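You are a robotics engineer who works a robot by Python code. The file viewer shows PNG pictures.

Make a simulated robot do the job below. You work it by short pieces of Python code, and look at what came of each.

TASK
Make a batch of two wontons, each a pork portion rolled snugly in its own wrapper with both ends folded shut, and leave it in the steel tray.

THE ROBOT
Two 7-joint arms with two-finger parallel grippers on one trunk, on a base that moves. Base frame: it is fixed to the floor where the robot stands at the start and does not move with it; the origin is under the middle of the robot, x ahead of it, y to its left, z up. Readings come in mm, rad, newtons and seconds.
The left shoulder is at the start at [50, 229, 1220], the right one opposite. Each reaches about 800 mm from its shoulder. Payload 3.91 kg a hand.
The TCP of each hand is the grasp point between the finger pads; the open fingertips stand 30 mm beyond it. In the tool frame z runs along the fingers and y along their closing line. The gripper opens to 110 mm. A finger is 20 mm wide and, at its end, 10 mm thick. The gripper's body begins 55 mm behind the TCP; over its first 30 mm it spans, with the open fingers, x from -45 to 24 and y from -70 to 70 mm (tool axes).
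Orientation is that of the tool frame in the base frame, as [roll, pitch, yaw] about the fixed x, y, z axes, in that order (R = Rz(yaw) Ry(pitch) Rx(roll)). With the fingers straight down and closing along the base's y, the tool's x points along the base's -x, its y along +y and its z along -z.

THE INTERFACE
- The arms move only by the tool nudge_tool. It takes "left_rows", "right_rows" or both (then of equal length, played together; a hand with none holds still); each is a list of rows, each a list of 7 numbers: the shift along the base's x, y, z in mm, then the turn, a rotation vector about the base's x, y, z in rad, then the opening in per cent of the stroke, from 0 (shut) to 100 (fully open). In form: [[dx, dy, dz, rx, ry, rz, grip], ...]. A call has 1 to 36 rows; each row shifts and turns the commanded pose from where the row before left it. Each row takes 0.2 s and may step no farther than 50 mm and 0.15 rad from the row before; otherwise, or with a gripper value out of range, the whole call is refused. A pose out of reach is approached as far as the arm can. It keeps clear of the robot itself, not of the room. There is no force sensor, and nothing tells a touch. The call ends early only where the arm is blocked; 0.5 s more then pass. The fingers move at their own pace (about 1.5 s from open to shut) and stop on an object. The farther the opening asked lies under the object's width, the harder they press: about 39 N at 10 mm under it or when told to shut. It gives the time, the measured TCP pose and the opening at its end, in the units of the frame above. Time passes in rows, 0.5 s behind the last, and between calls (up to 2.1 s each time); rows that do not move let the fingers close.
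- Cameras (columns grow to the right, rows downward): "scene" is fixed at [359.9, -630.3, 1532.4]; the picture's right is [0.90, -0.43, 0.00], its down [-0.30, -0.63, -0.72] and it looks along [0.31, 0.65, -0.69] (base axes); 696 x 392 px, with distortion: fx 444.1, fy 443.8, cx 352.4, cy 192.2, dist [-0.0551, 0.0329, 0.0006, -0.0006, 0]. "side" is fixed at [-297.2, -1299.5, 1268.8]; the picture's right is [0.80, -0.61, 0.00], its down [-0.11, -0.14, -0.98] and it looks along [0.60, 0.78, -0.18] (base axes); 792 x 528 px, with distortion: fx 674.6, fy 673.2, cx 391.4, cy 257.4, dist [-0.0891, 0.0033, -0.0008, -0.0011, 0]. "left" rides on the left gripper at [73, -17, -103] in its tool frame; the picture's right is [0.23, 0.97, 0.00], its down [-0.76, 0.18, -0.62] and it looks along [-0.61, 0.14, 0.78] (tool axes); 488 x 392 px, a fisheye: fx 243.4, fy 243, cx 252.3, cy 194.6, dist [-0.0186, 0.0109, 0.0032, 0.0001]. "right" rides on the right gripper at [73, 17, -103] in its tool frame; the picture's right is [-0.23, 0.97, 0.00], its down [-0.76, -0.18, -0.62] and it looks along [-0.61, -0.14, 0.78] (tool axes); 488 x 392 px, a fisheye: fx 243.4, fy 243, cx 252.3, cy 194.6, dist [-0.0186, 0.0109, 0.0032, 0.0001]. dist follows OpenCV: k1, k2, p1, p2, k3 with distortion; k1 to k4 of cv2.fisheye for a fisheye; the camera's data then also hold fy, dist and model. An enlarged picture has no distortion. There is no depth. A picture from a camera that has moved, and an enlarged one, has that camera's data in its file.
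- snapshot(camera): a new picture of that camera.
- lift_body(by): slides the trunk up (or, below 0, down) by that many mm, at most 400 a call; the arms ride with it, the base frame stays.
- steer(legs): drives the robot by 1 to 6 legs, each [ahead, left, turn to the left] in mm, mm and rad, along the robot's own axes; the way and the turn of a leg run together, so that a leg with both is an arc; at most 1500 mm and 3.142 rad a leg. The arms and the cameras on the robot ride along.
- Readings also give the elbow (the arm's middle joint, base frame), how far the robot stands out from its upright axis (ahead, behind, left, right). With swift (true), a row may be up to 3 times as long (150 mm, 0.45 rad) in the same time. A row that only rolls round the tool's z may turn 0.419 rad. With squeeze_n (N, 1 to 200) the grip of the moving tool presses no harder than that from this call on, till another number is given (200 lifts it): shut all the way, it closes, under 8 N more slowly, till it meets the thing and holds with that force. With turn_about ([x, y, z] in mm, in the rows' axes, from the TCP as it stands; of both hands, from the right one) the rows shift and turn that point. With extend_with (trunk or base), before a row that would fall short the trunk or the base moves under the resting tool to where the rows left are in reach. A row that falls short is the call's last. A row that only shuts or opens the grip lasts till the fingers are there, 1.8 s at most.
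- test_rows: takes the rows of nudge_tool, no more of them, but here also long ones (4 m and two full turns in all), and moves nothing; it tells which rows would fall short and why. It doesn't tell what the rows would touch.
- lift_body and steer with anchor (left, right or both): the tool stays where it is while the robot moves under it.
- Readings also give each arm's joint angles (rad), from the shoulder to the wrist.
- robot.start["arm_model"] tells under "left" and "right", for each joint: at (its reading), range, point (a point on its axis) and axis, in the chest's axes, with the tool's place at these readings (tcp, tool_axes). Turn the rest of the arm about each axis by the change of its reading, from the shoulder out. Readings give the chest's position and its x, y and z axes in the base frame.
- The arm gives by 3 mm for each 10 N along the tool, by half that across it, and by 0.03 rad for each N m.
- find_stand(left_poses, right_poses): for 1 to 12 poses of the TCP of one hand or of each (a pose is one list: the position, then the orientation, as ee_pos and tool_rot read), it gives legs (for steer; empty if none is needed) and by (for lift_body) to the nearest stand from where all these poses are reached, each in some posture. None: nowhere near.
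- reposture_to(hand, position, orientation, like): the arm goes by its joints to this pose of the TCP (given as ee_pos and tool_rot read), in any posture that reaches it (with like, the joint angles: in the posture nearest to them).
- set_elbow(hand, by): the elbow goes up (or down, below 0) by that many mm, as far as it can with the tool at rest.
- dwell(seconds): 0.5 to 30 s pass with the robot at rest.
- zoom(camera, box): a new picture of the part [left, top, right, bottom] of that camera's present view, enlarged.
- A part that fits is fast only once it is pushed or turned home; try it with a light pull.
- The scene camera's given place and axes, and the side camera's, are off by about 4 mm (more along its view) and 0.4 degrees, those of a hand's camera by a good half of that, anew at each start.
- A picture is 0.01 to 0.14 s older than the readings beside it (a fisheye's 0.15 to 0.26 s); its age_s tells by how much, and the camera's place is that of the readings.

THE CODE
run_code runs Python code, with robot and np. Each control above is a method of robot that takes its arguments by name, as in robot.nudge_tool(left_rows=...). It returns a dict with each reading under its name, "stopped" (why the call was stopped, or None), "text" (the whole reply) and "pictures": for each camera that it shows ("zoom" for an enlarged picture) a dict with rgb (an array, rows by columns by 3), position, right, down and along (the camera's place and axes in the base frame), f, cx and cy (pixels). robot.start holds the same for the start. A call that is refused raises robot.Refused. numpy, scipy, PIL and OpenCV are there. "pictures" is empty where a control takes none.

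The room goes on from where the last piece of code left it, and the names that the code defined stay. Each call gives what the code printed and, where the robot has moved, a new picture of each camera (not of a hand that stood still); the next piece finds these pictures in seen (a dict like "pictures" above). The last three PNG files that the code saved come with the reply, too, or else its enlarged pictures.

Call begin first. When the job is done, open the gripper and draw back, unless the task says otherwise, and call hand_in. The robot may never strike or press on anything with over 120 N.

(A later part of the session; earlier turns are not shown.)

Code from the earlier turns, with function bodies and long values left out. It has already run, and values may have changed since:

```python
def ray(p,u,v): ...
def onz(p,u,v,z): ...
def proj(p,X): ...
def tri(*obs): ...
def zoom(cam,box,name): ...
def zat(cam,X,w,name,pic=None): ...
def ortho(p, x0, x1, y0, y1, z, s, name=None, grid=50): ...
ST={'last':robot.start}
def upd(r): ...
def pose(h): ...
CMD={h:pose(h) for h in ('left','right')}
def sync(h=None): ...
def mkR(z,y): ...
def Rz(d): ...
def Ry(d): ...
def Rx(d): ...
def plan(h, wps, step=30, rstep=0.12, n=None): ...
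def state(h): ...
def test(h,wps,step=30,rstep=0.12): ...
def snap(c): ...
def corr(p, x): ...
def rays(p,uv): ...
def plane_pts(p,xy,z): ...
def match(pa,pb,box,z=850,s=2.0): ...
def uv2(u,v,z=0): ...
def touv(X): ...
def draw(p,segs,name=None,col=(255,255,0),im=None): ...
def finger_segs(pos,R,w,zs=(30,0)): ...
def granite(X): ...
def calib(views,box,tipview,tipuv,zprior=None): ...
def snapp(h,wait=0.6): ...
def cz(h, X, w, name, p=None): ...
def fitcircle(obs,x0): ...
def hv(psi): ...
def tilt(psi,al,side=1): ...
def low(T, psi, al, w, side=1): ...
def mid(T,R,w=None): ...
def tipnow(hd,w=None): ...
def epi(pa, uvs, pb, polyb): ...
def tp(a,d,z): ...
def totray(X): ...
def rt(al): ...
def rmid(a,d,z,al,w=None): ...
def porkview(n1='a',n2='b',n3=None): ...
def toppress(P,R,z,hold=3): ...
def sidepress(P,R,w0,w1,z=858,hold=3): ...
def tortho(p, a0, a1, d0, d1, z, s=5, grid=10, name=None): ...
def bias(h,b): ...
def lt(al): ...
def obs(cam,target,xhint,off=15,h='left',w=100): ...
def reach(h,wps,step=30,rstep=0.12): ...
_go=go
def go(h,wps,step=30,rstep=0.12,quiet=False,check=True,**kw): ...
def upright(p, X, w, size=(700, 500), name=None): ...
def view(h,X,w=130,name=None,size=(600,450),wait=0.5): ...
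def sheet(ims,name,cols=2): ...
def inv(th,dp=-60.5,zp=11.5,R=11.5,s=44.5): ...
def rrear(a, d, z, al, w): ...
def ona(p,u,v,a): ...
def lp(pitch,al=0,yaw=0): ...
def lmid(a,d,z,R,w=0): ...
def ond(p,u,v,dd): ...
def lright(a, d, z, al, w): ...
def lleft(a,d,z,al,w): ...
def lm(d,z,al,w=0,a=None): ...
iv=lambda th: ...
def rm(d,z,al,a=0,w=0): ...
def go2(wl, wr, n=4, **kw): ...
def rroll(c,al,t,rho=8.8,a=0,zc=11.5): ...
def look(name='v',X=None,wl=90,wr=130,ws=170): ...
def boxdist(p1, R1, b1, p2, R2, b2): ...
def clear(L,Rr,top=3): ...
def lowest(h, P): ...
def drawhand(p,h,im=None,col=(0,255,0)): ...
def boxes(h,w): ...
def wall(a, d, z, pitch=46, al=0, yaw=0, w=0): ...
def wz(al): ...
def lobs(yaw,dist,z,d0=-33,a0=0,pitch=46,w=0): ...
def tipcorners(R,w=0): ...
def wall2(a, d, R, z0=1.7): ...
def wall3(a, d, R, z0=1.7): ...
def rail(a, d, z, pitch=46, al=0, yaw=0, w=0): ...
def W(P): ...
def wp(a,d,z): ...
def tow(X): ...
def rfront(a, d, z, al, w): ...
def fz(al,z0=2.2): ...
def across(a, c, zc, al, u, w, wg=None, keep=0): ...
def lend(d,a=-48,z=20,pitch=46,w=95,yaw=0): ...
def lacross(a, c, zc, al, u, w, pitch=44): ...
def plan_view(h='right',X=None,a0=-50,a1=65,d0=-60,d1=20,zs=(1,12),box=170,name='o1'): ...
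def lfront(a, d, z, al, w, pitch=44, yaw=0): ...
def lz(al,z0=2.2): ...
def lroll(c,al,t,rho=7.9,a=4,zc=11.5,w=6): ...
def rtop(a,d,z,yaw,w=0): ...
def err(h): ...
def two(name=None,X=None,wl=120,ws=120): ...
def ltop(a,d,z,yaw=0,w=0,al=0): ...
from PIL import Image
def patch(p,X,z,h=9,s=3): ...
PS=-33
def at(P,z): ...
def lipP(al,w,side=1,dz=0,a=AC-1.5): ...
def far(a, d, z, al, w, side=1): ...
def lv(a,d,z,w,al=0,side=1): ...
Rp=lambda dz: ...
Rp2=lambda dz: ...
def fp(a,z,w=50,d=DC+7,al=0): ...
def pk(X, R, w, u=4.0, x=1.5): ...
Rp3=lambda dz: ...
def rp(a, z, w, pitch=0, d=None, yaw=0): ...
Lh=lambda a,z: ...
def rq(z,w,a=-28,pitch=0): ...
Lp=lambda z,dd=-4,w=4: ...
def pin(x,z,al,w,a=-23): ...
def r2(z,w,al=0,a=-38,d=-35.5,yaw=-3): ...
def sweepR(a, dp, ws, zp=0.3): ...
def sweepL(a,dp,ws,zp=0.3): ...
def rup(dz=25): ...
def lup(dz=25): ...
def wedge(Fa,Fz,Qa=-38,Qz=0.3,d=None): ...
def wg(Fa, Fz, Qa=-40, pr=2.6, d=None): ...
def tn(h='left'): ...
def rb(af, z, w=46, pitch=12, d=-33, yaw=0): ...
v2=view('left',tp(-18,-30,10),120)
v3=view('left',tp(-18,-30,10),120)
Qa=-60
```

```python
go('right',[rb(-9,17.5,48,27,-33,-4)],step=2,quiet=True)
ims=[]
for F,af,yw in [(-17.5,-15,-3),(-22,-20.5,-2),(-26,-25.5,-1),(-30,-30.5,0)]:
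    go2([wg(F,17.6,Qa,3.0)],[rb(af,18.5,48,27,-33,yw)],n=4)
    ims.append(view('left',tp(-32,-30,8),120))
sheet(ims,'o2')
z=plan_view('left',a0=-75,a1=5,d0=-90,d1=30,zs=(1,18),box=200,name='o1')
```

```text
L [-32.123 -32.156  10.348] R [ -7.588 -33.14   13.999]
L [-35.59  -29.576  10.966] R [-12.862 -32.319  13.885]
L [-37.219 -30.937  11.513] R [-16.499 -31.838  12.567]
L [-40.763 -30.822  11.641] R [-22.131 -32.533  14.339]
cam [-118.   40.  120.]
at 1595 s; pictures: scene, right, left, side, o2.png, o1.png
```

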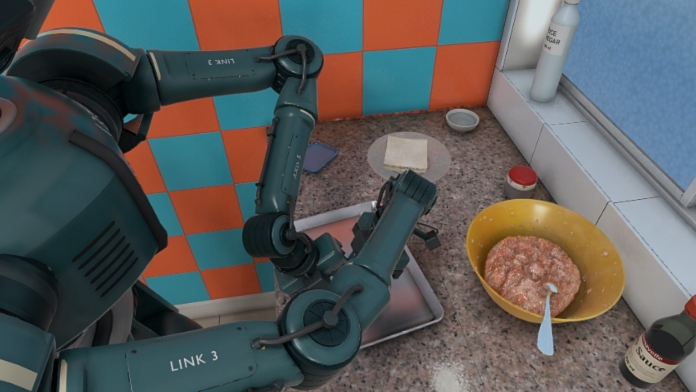

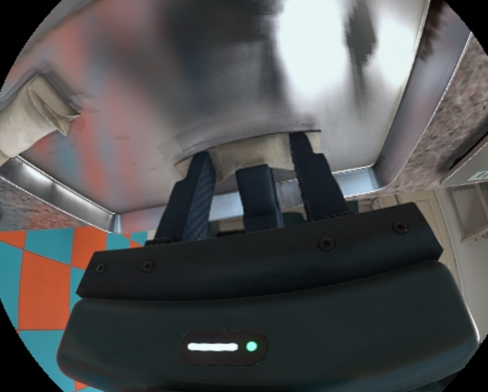

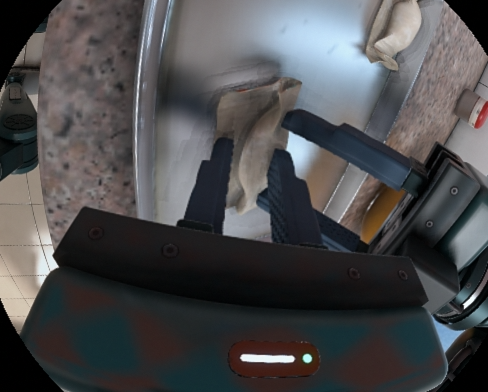

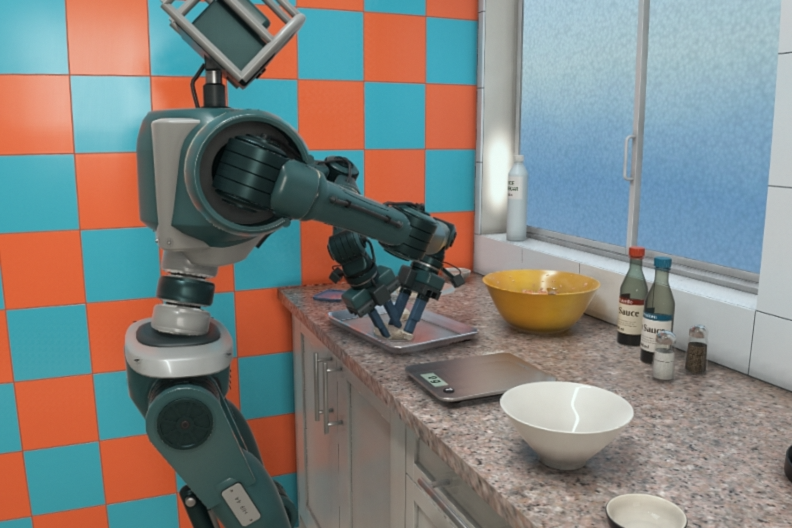

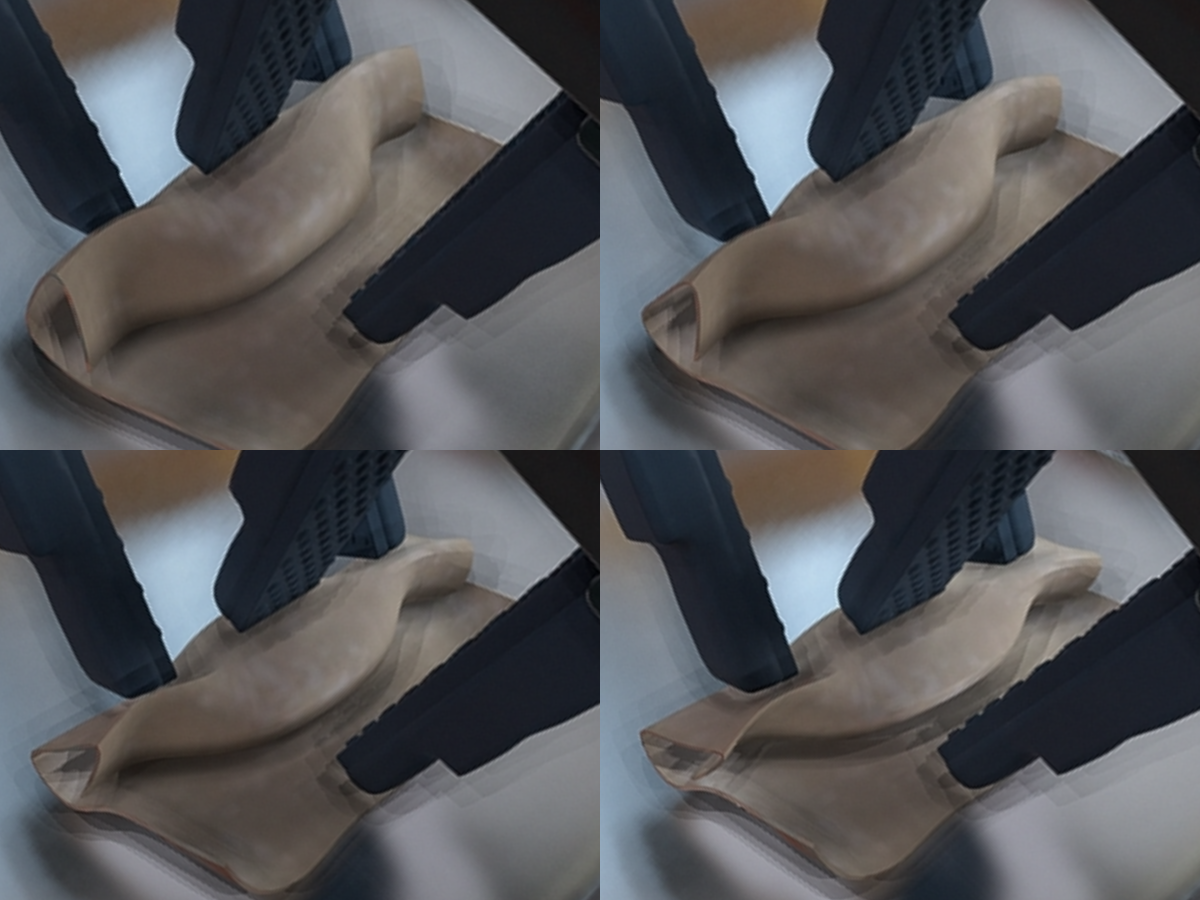

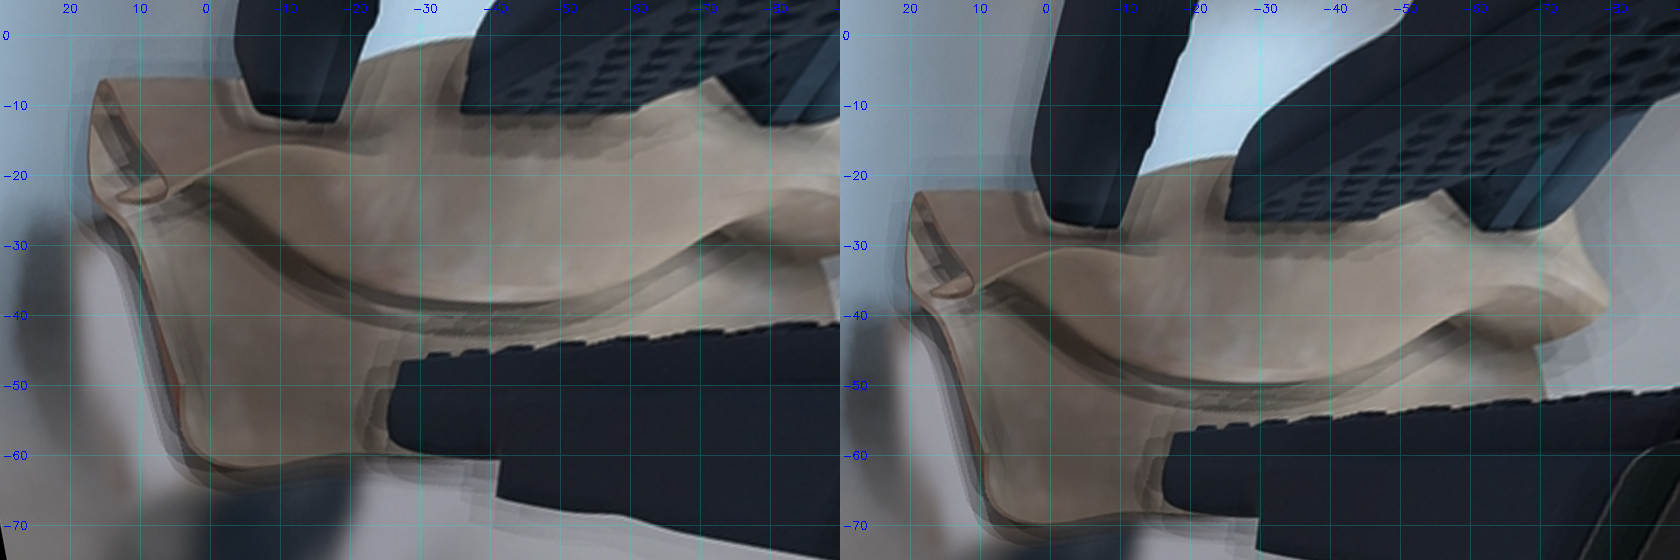

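```python
go('right',[rb(-10,20,48,27,-33,0)],step=3,quiet=True)
go('right',[rb(0,50,48,22,-40,0)],step=10,quiet=True)
go('right',[rmid(0,-115,70,40,6)],quiet=True)
ROBS=rmid(-70,-122,36,52,6)
print(clear((CMD['left'][0],CMD['left'][1],25),ROBS,2),lowest('right',ROBS)[:5])
go('right',[ROBS],quiet=True)
v1=view('right',tp(-32,-33,12),90); v3=view('left',tp(-32,-30,8),120)
sheet([v1,v3],'o2'); tn()
```

```text
[(48.6, 'box', 'tipB'), (48.7, 'box', 'fB')] [('tipA', [-79.5, -130.0, 25.8]), ('tipB', [-79.5, -120.2, 38.4]), ('fA', [-81.0, -148.8, 34.1]), ('fB', [-81.0, -135.9, 50.7]), ('body', [-95.0, -221.6, 46.6])]
[[-51.1, -31.1, 6.0], [-30.9, -30.9, 17.3]]
at 1602 s; pictures: scene, right, side, o2.png
```

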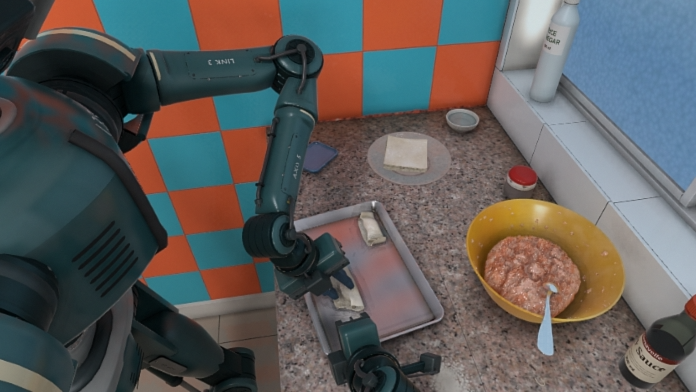

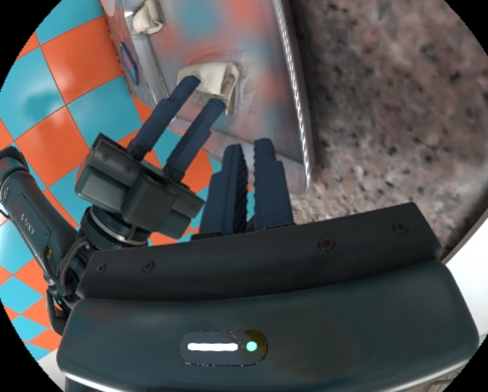

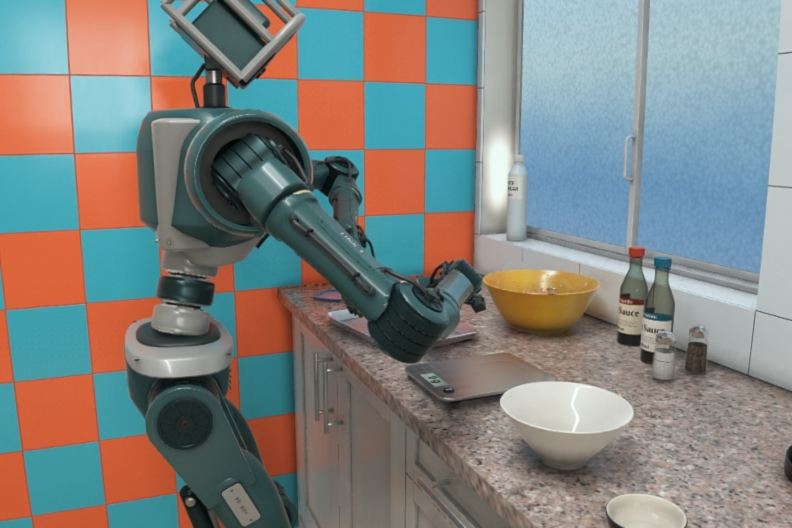

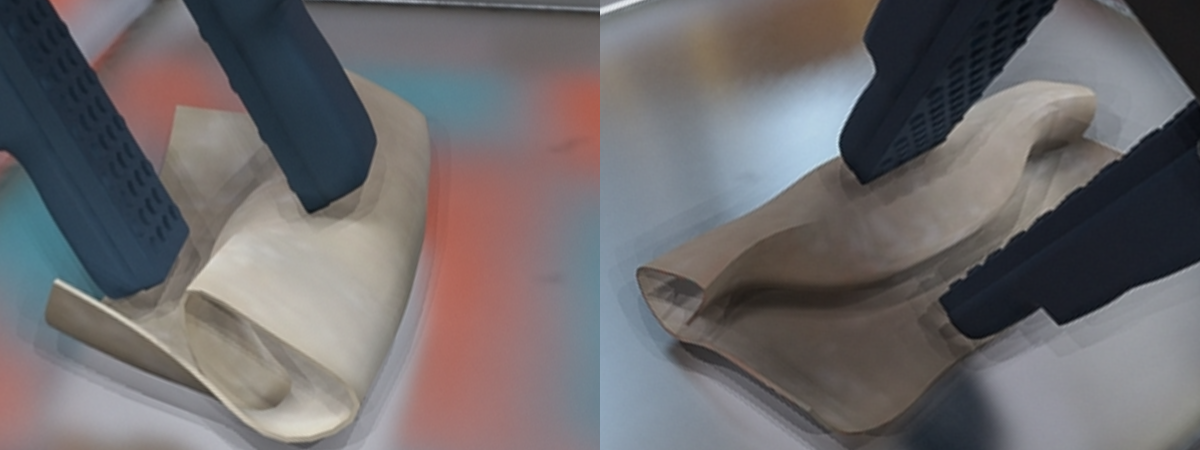

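```python
ims=[]
for F in [-34,-38.2]:
    go('left',[wg(F,17.4,Qa,3.0)],step=1.5,rstep=0.02,quiet=True); tn()
    ims+=[view('right',tp(-36,-33,12),90),view('left',tp(-36,-30,8),110)]
sheet(ims,'o2')
```

```text
t: 1602.7
left_ee_pos: [519.5, -214.2, 889.9]
left_tool_rot: [2.567, 0.0, 1.493]
left_gripper_width: 19.4
left_joint angles: [1.44, 0.349, -2.086, 2.15, 0.656, -1.522, 0.658]
left_elbow: [564.3, 29.6, 1168.7]
right_ee_pos: [496.4, -326.7, 907.4]
right_tool_rot: [-2.229, -0.001, -0.088]
right_gripper_width: 6.7
right_joint angles: [0.682, 0.703, -1.056, 1.813, -1.464, 1.028, 0.517]
right_elbow: [236.3, -643.2, 1031.3]
left joints allow a turn about the tool's z of: [4.189, -3.665]
trunk travel left (down, up): [-438.0, 65.0]
robot x, y, heading: [147.3, -186.9, -0.286]
stands out: [495.0, 295.0, 384.0, 488.0]
chest position: [143.2, -184.1, 1216.2]
chest axes: [[0.9604, -0.2785, 0.0007], [0.2785, 0.9604, 0.0001], [-0.0007, 0.0001, 1.0]]
Traceback (most recent call last):
  File "code272", line 3, in <module>
    go('left',[wg(F,17.4,Qa,3.0)],step=1.5,rstep=0.02,quiet=True); tn()
    ~~^^^^^^^^^^^^^^^^^^^^^^^^^^^^^^^^^^^^^^^^^^^^^^^^^^^^^^^^^^^
  File "code64", line 17, in go
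    print(ST['last']['text']); sync(h); raise RuntimeError('fell short')
                                        ^^^^^^^^^^^^^^^^^^^^^^^^^^^^^^^^
RuntimeError: fell short
at 1603 s; pictures: scene, left, side
```

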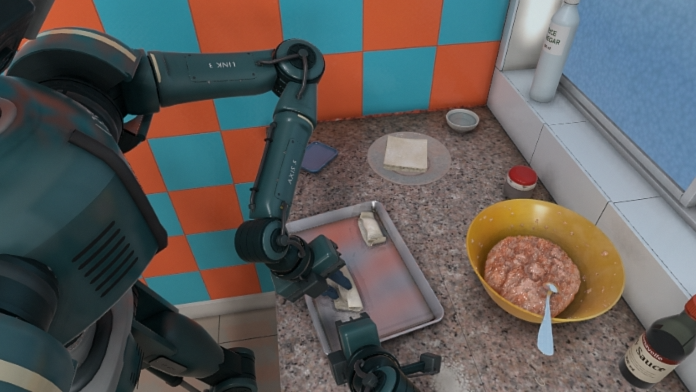

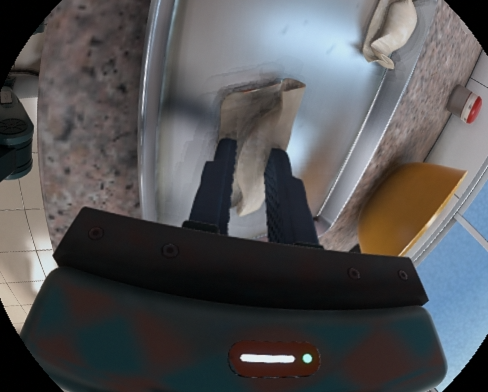

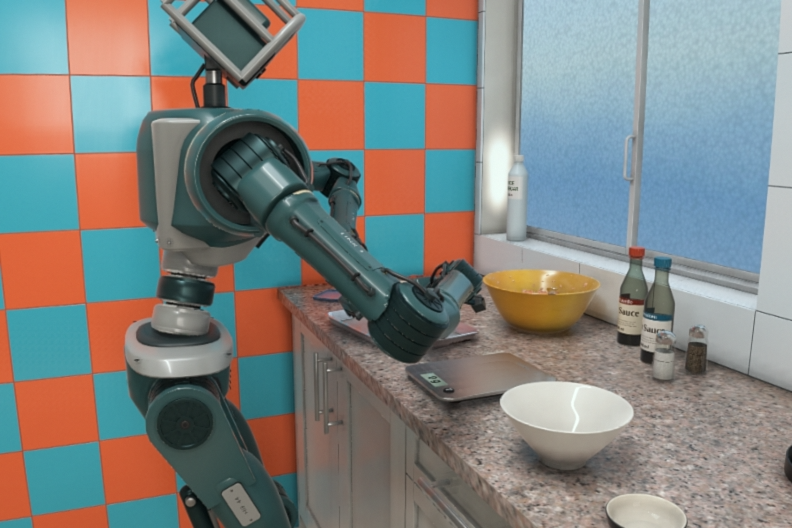

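```python
P=wg(-34,17.4,Qa,3.0)
print(CMD['left'][0]-P[0], (CMD['left'][1]*P[1].inv()).as_rotvec())
CMD['left']=(P[0],P[1])
ims=[view('right',tp(-36,-33,12),90),view('left',tp(-36,-30,8),110)]
print(pose('left')[0]-P[0]); tn()
sheet(ims,'o2')
```

```text
[5.251 0.882 5.124] [-0.    -0.006  0.001]
[5.251 0.882 5.124]
[[-48.1, -30.7, 7.5], [-31.9, -30.7, 18.0]]
at 1604 s; pictures: scene, side, o2.png
```

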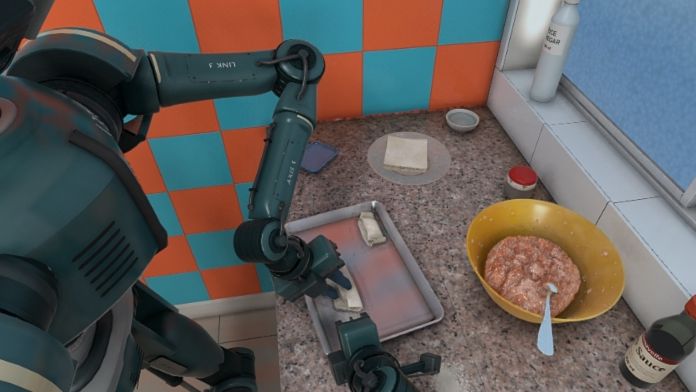

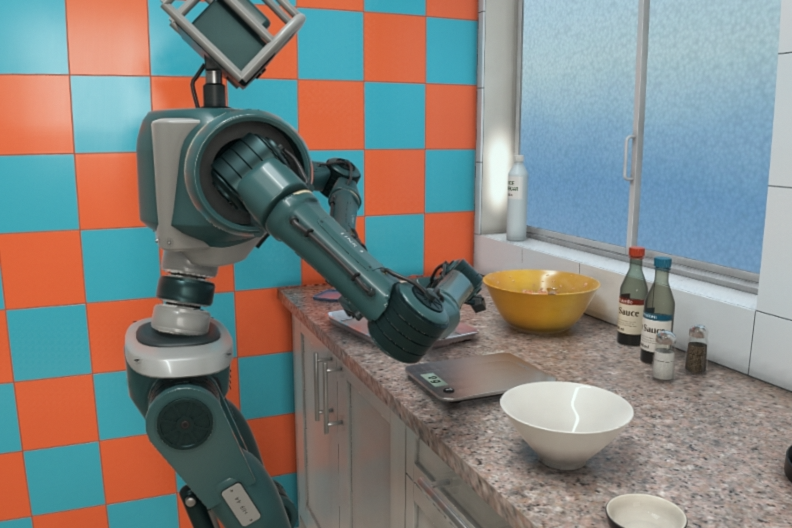

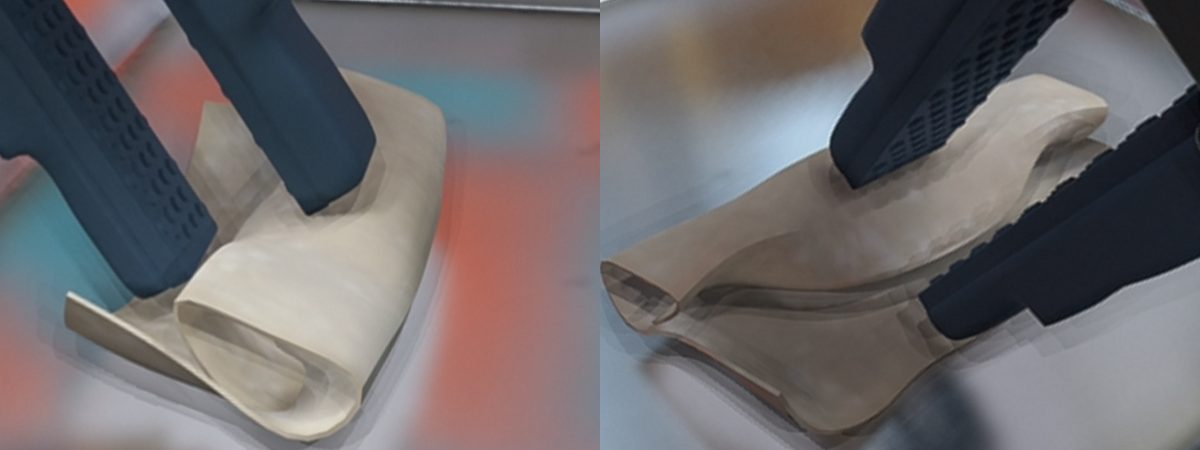

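```python
v3=view('left',tp(-40,-20,8),60,size=(800,600))
P=rmid(-150,-140,50,55,6)
print(clear((CMD['left'][0],CMD['left'][1],25),P,2),lowest('right',P))
print(reach('right',[P]))
Image.fromarray(v3['rgb']).save('o2.png')
```

```text
[(54.5, 'box', 'tipB'), (62.7, 'back', 'tipB')] [('tipA', [-159.5, -147.5, 39.4]), ('tipB', [-159.5, -138.3, 52.5]), ('fA', [-161.0, -166.7, 46.7]), ('fB', [-161.0, -154.7, 63.9]), ('body', [-175.0, -240.0, 55.3]), ('box', [-196.0, -220.8, 84.6]), ('back', [-192.0, -272.2, 91.3]), ('cam', [-92.0, -263.8, 96.4])]
(True, 'every row is in reach')
at 1604 s; pictures: scene, side, o2.png
```

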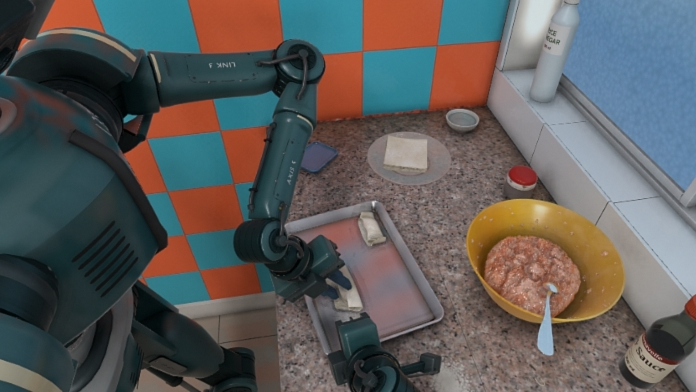

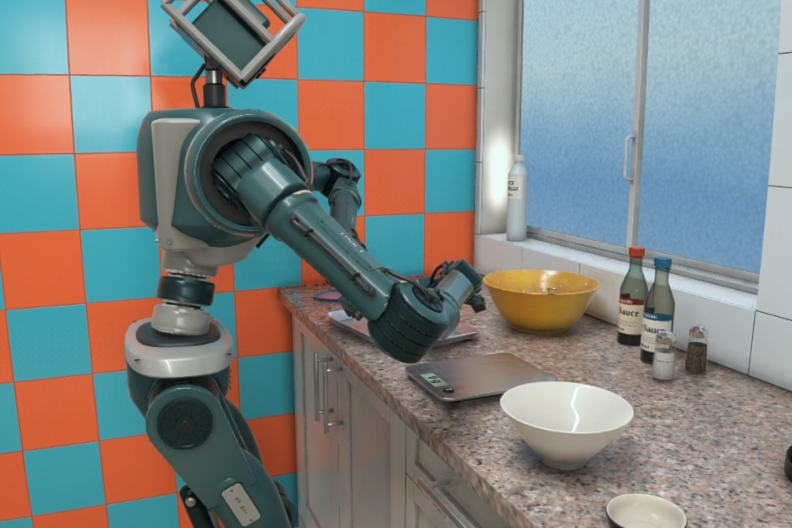

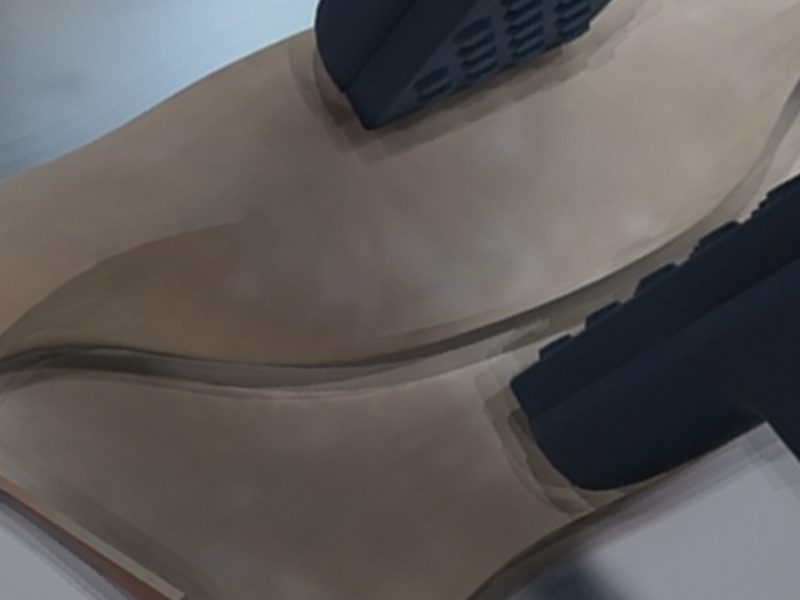

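```python
go('right',[rmid(0,-125,110,25,6)],quiet=True)
upd(robot.dwell(seconds=0.5))
p=robot.snapshot(camera='side')['pictures']['side']
uv=proj(p,tp(-38,-35,8)) if True else None
print(uv)
u,v=np.ravel(uv)[:2]
z=robot.zoom(camera='side',box=[u-40,v-27,u+40,v+27])['pictures']['zoom']
Image.fromarray(z['rgb']).resize((1200,800),Image.BICUBIC).save('o2.png')
```

```text
[[395.486 333.869]]
at 1606 s; pictures: scene, right, side, o2.png
```

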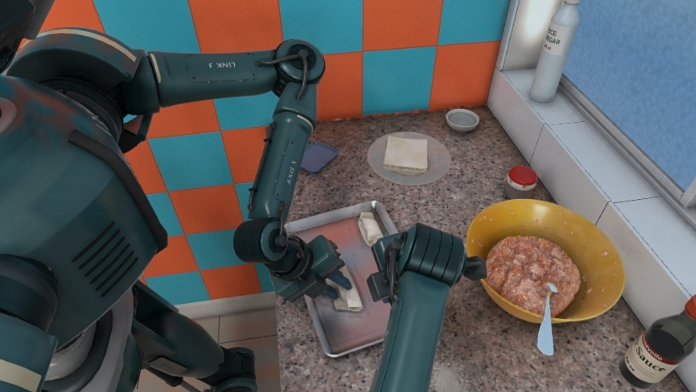

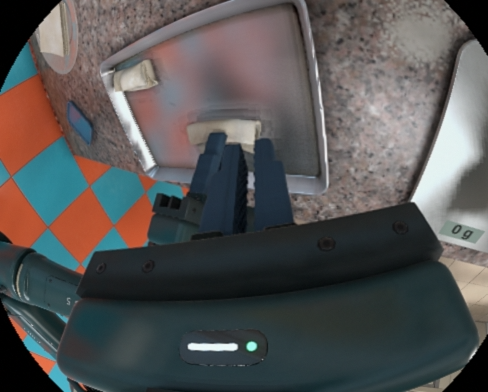

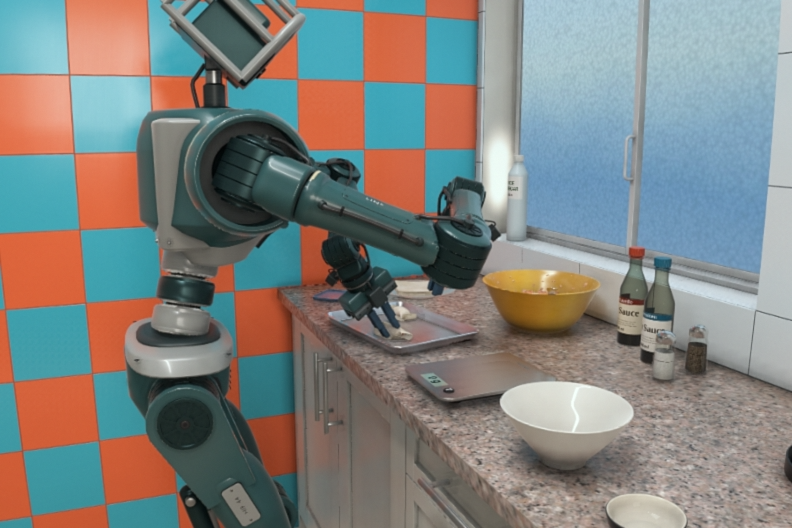

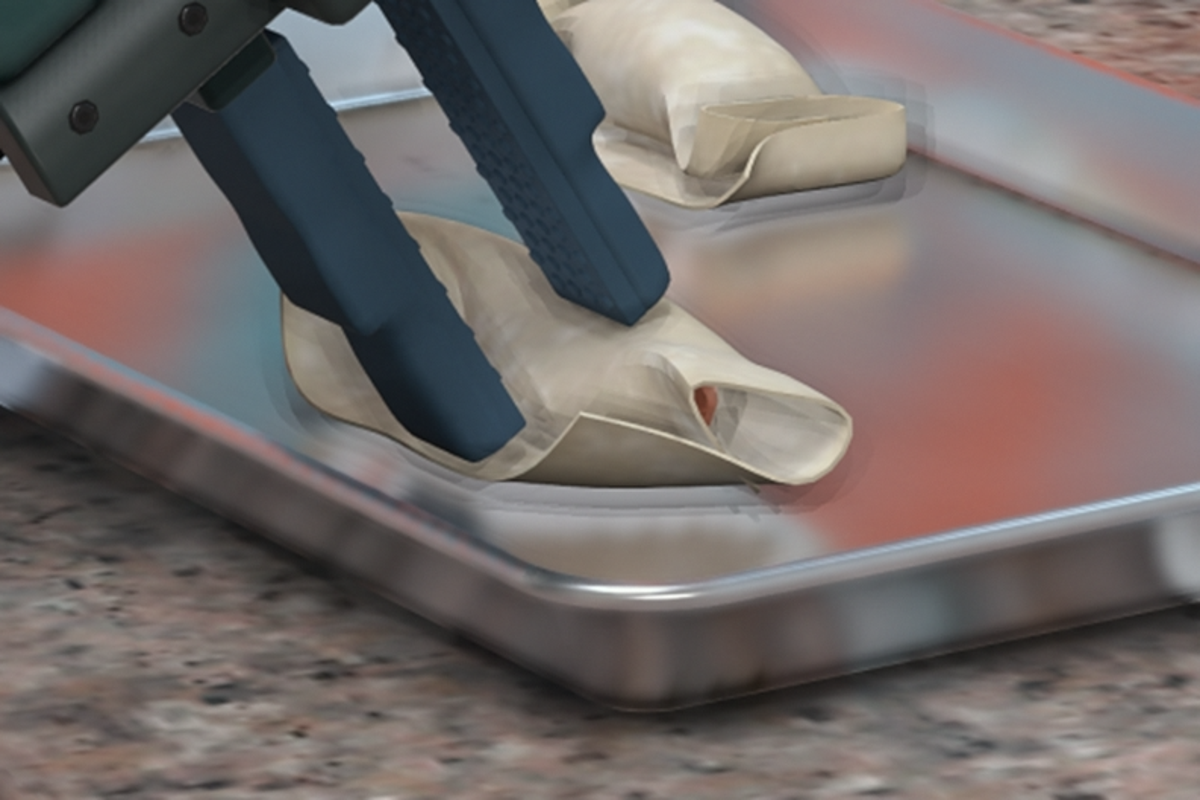

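```python
def sview(X,wpx=60,size=(600,450)):
    u,v=np.ravel(proj(PS,X))[:2]; h=wpx*size[1]/size[0]
    z=robot.zoom(camera='side',box=[u-wpx/2,v-h/2,u+wpx/2,v+h/2])['pictures']['zoom']
    return np.array(Image.fromarray(z['rgb']).resize(size,Image.BICUBIC))
PS=p
a=sview(tp(-40,-45,8),34,(800,600))
go('right',[rmid(-110,-125,60,35,6)],quiet=True)
b=view('right',tp(-40,-45,8),70,size=(800,600))
sheet([a,b],'o2')
```

```text
at 1608 s; pictures: scene, right, side, o2.png
```

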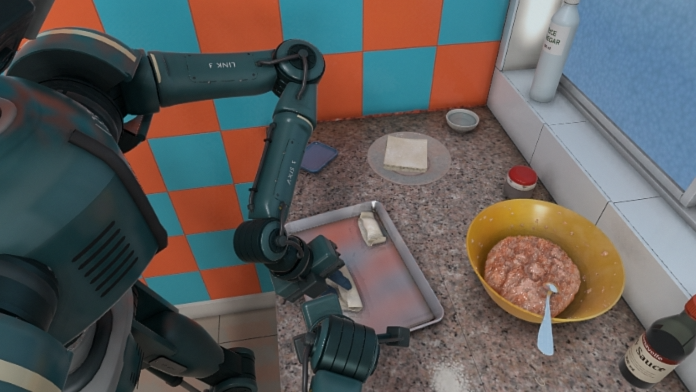

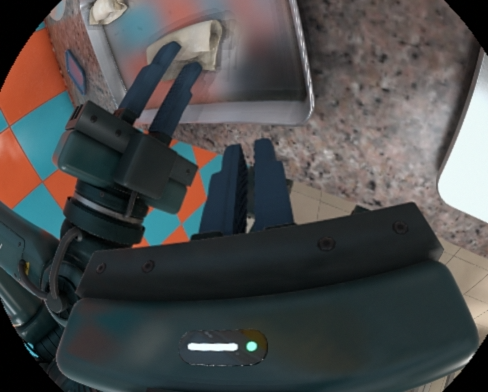

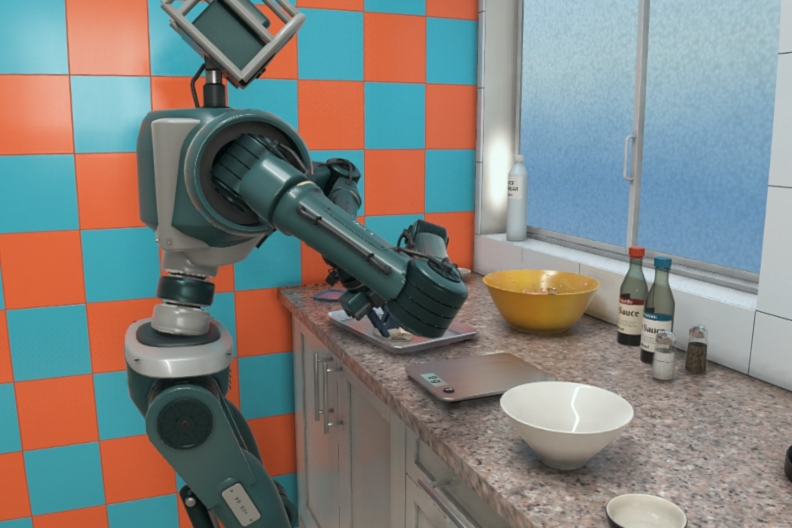

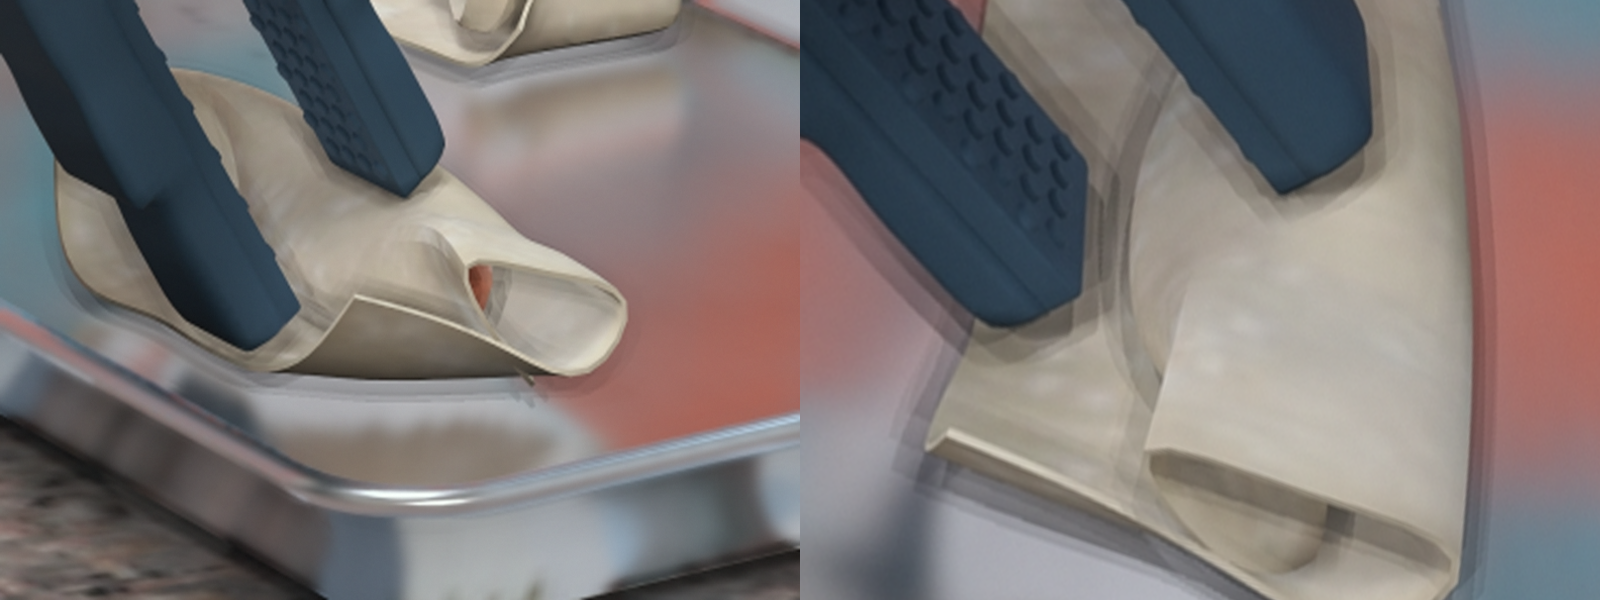

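```python
go('right',[rmid(0,-125,110,25,6)],quiet=True)
TOL=9
def go(h,wps,step=30,rstep=0.12,quiet=False,check=True,**kw):
    if check and any(w[0] is not None for w in wps):
        ok,t=reach(h,wps,step,rstep)
        if not ok: raise RuntimeError(t)
    ok=_go(h,wps,step,rstep,quiet,**kw)
    if not ok: raise RuntimeError('blocked')
    p,R=pose(h)
    if np.linalg.norm(p-CMD[h][0])>TOL or (R*CMD[h][1].inv()).magnitude()>0.05:
        print(ST['last']['text']); raise RuntimeError('far from command')
    return True
go('left',[wg(-37,21,Qa,2.2)],step=1.5,rstep=0.02,quiet=True); tn()
a=sview(tp(-36,-40,10),60)
go('left',[wg(-37,26,Qa,1.8)],step=1.5,rstep=0.02,quiet=True); tn()
upd(robot.dwell(seconds=1))
b=sview(tp(-36,-40,10),60); c=view('left',tp(-36,-30,8),110)
sheet([a,b,c],'o2')
```

```text
[[-51.7, -30.0, 8.9], [-37.1, -30.0, 21.8]]
[[-52.9, -30.7, 8.5], [-37.6, -30.6, 25.2]]
at 1614 s; pictures: scene, right, left, side, o2.png
```

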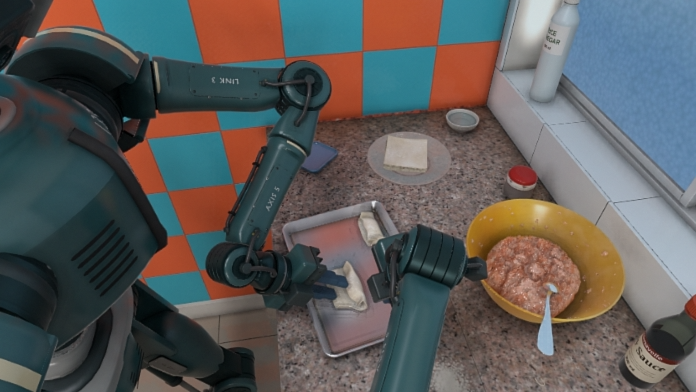

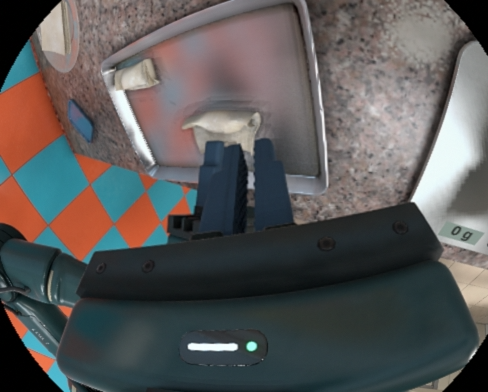

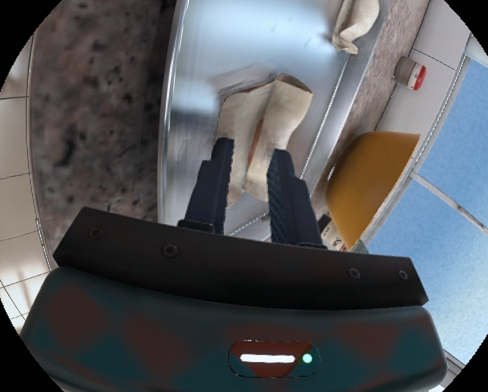

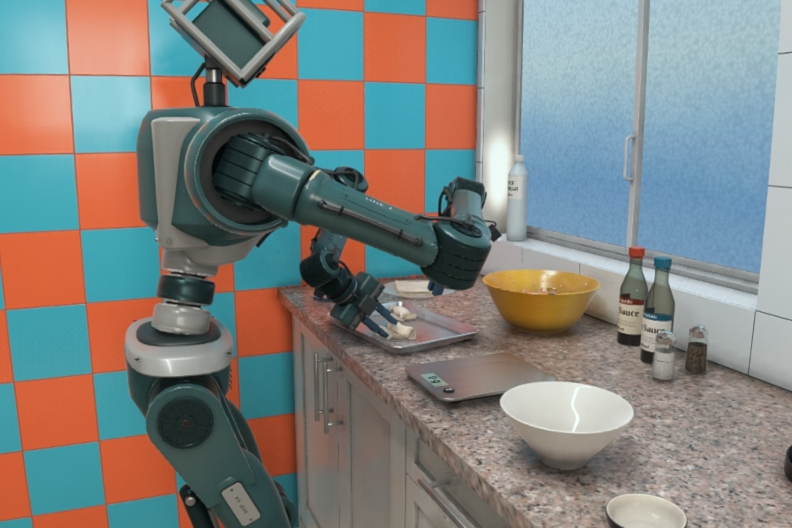

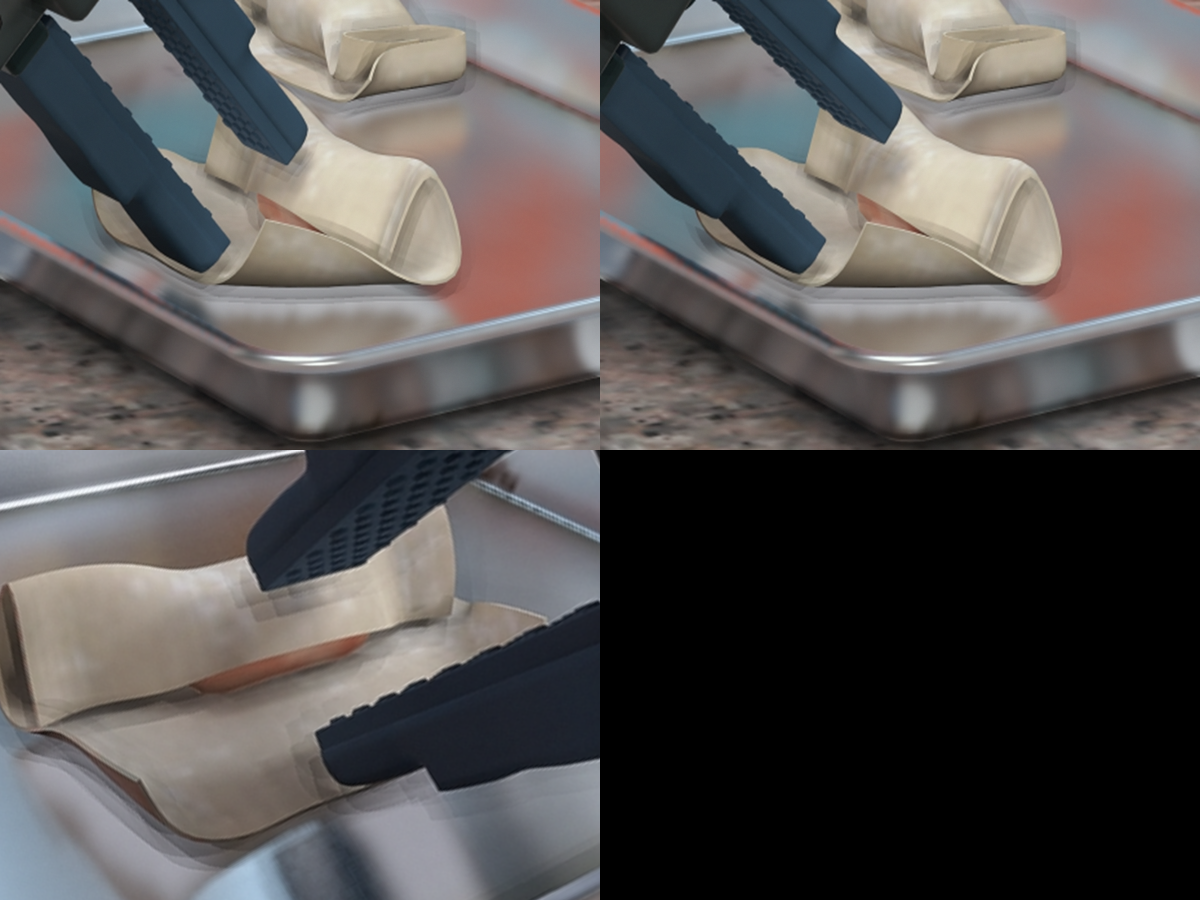

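```python
lup(16)
go('left',[lv(-50,-32,42,16,0)],step=6,rstep=0.08,quiet=True)
a=sview(tp(-30,-40,10),70)
z=plan_view('left',a0=-75,a1=15,d0=-90,d1=30,zs=(1,20),box=220,name='o1')
c=view('left',tp(-30,-30,8),120)
sheet([a,c],'o2'); tn()
```

```text
cam [-64.  43. 174.]
[[-55.1, -29.0, 42.3], [-39.5, -28.9, 42.3]]
at 1619 s; pictures: scene, left, side, o1.png, o2.png
```

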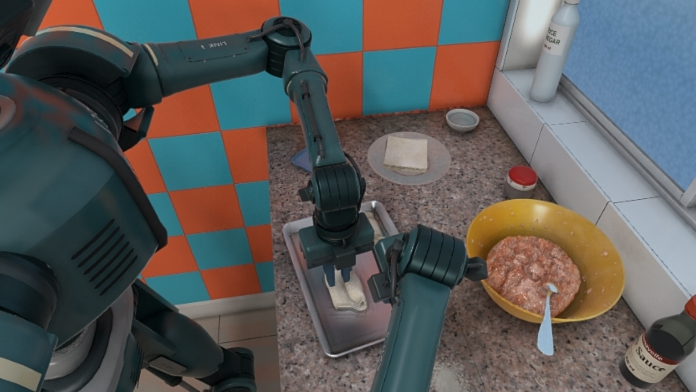

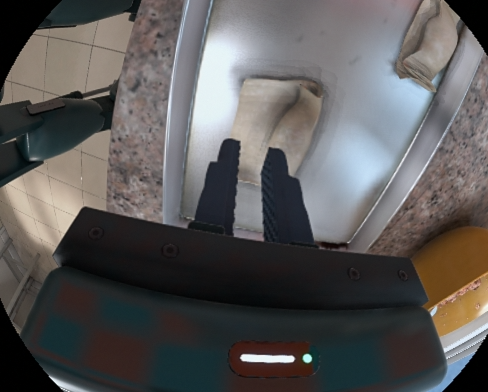

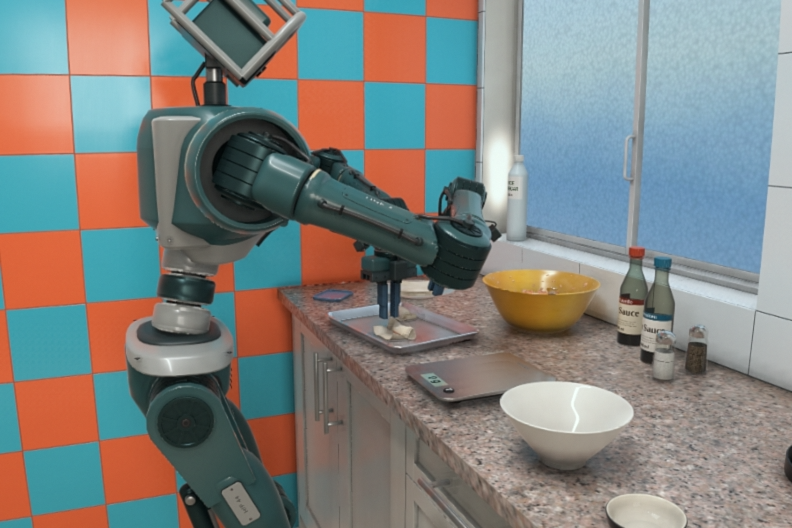

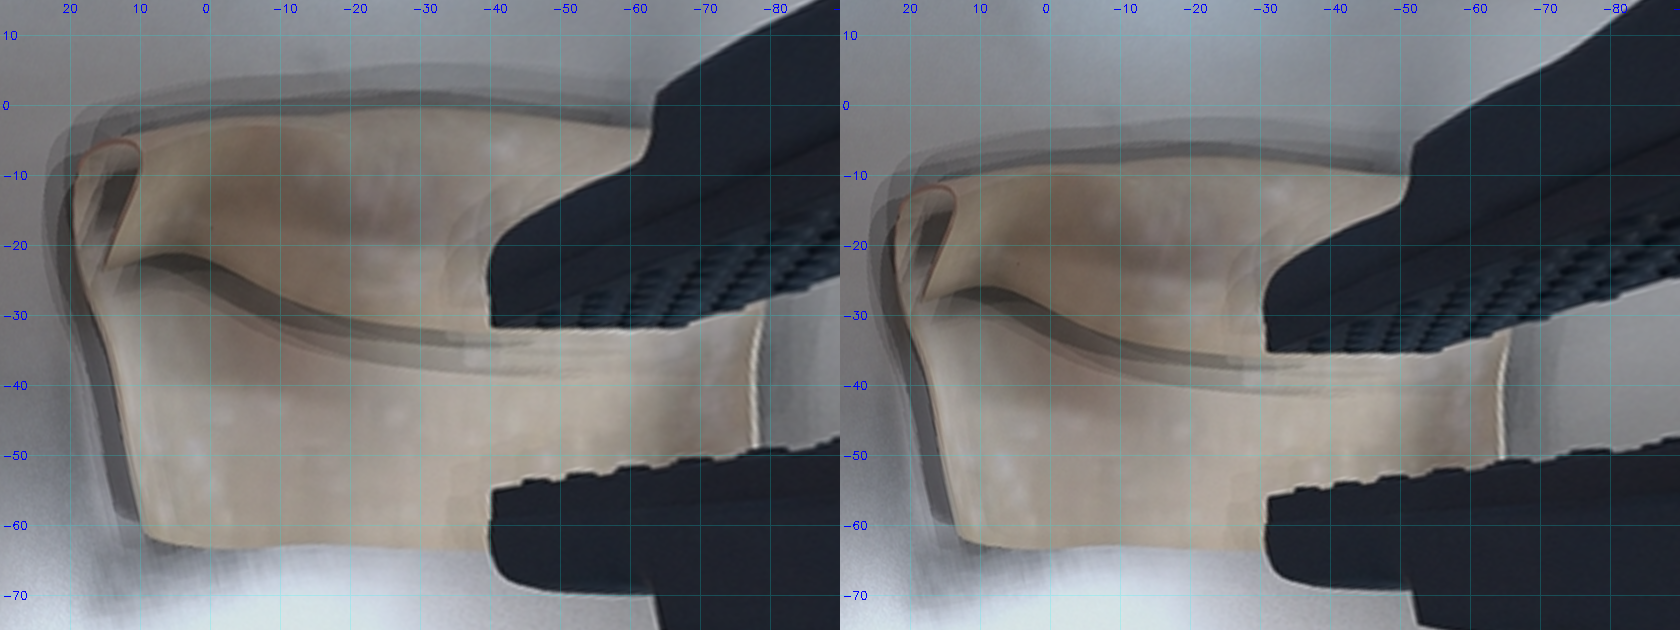

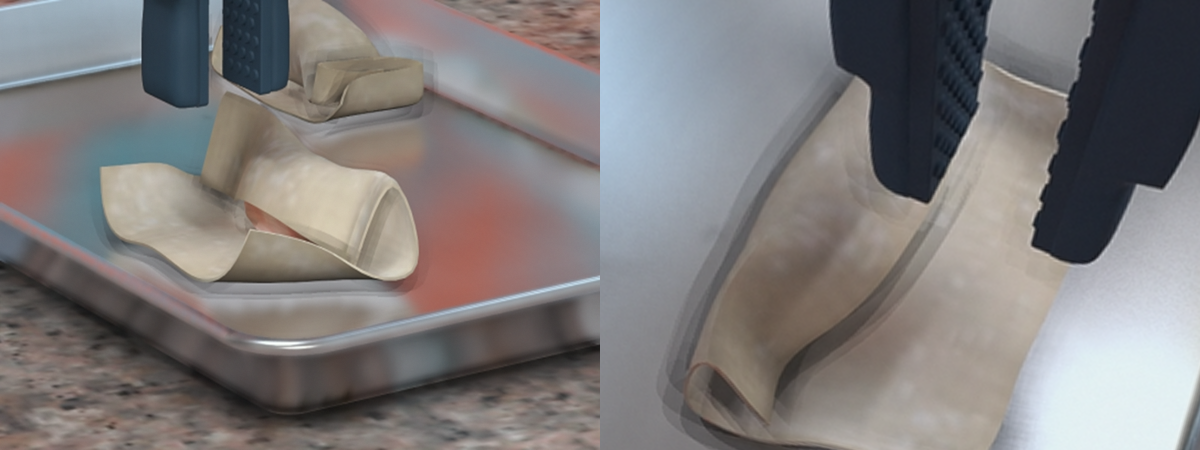

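```python
BL=np.array([-2.0,-0.8]); DC=-33
def lc(a,z,w,al=0,d=None): return lv(a+BL[0],DC-1.5 if d is None else d,z+BL[1],w,al)
go('left',[lc(-19,34,42)],step=10,quiet=True)
go('left',[lc(-19,2.5,42)],step=5,quiet=True); tn()
ims=[sview(tp(-25,-40,10),60)]
for w in [32,28,24.5]:
    go('left',[lc(-19,2.5,w)],quiet=True)
upd(robot.dwell(seconds=0.6)); tn()
ims+=[sview(tp(-25,-40,10),60),view('left',tp(-22,-30,8),110)]
sheet(ims,'o2')
```

```text
[[-39.4, -31.3, 3.0], [2.2, -31.1, 2.8]]
[[-31.0, -31.2, 3.1], [-6.4, -31.1, 2.9]]
at 1625 s; pictures: scene, left, side, o2.png
```

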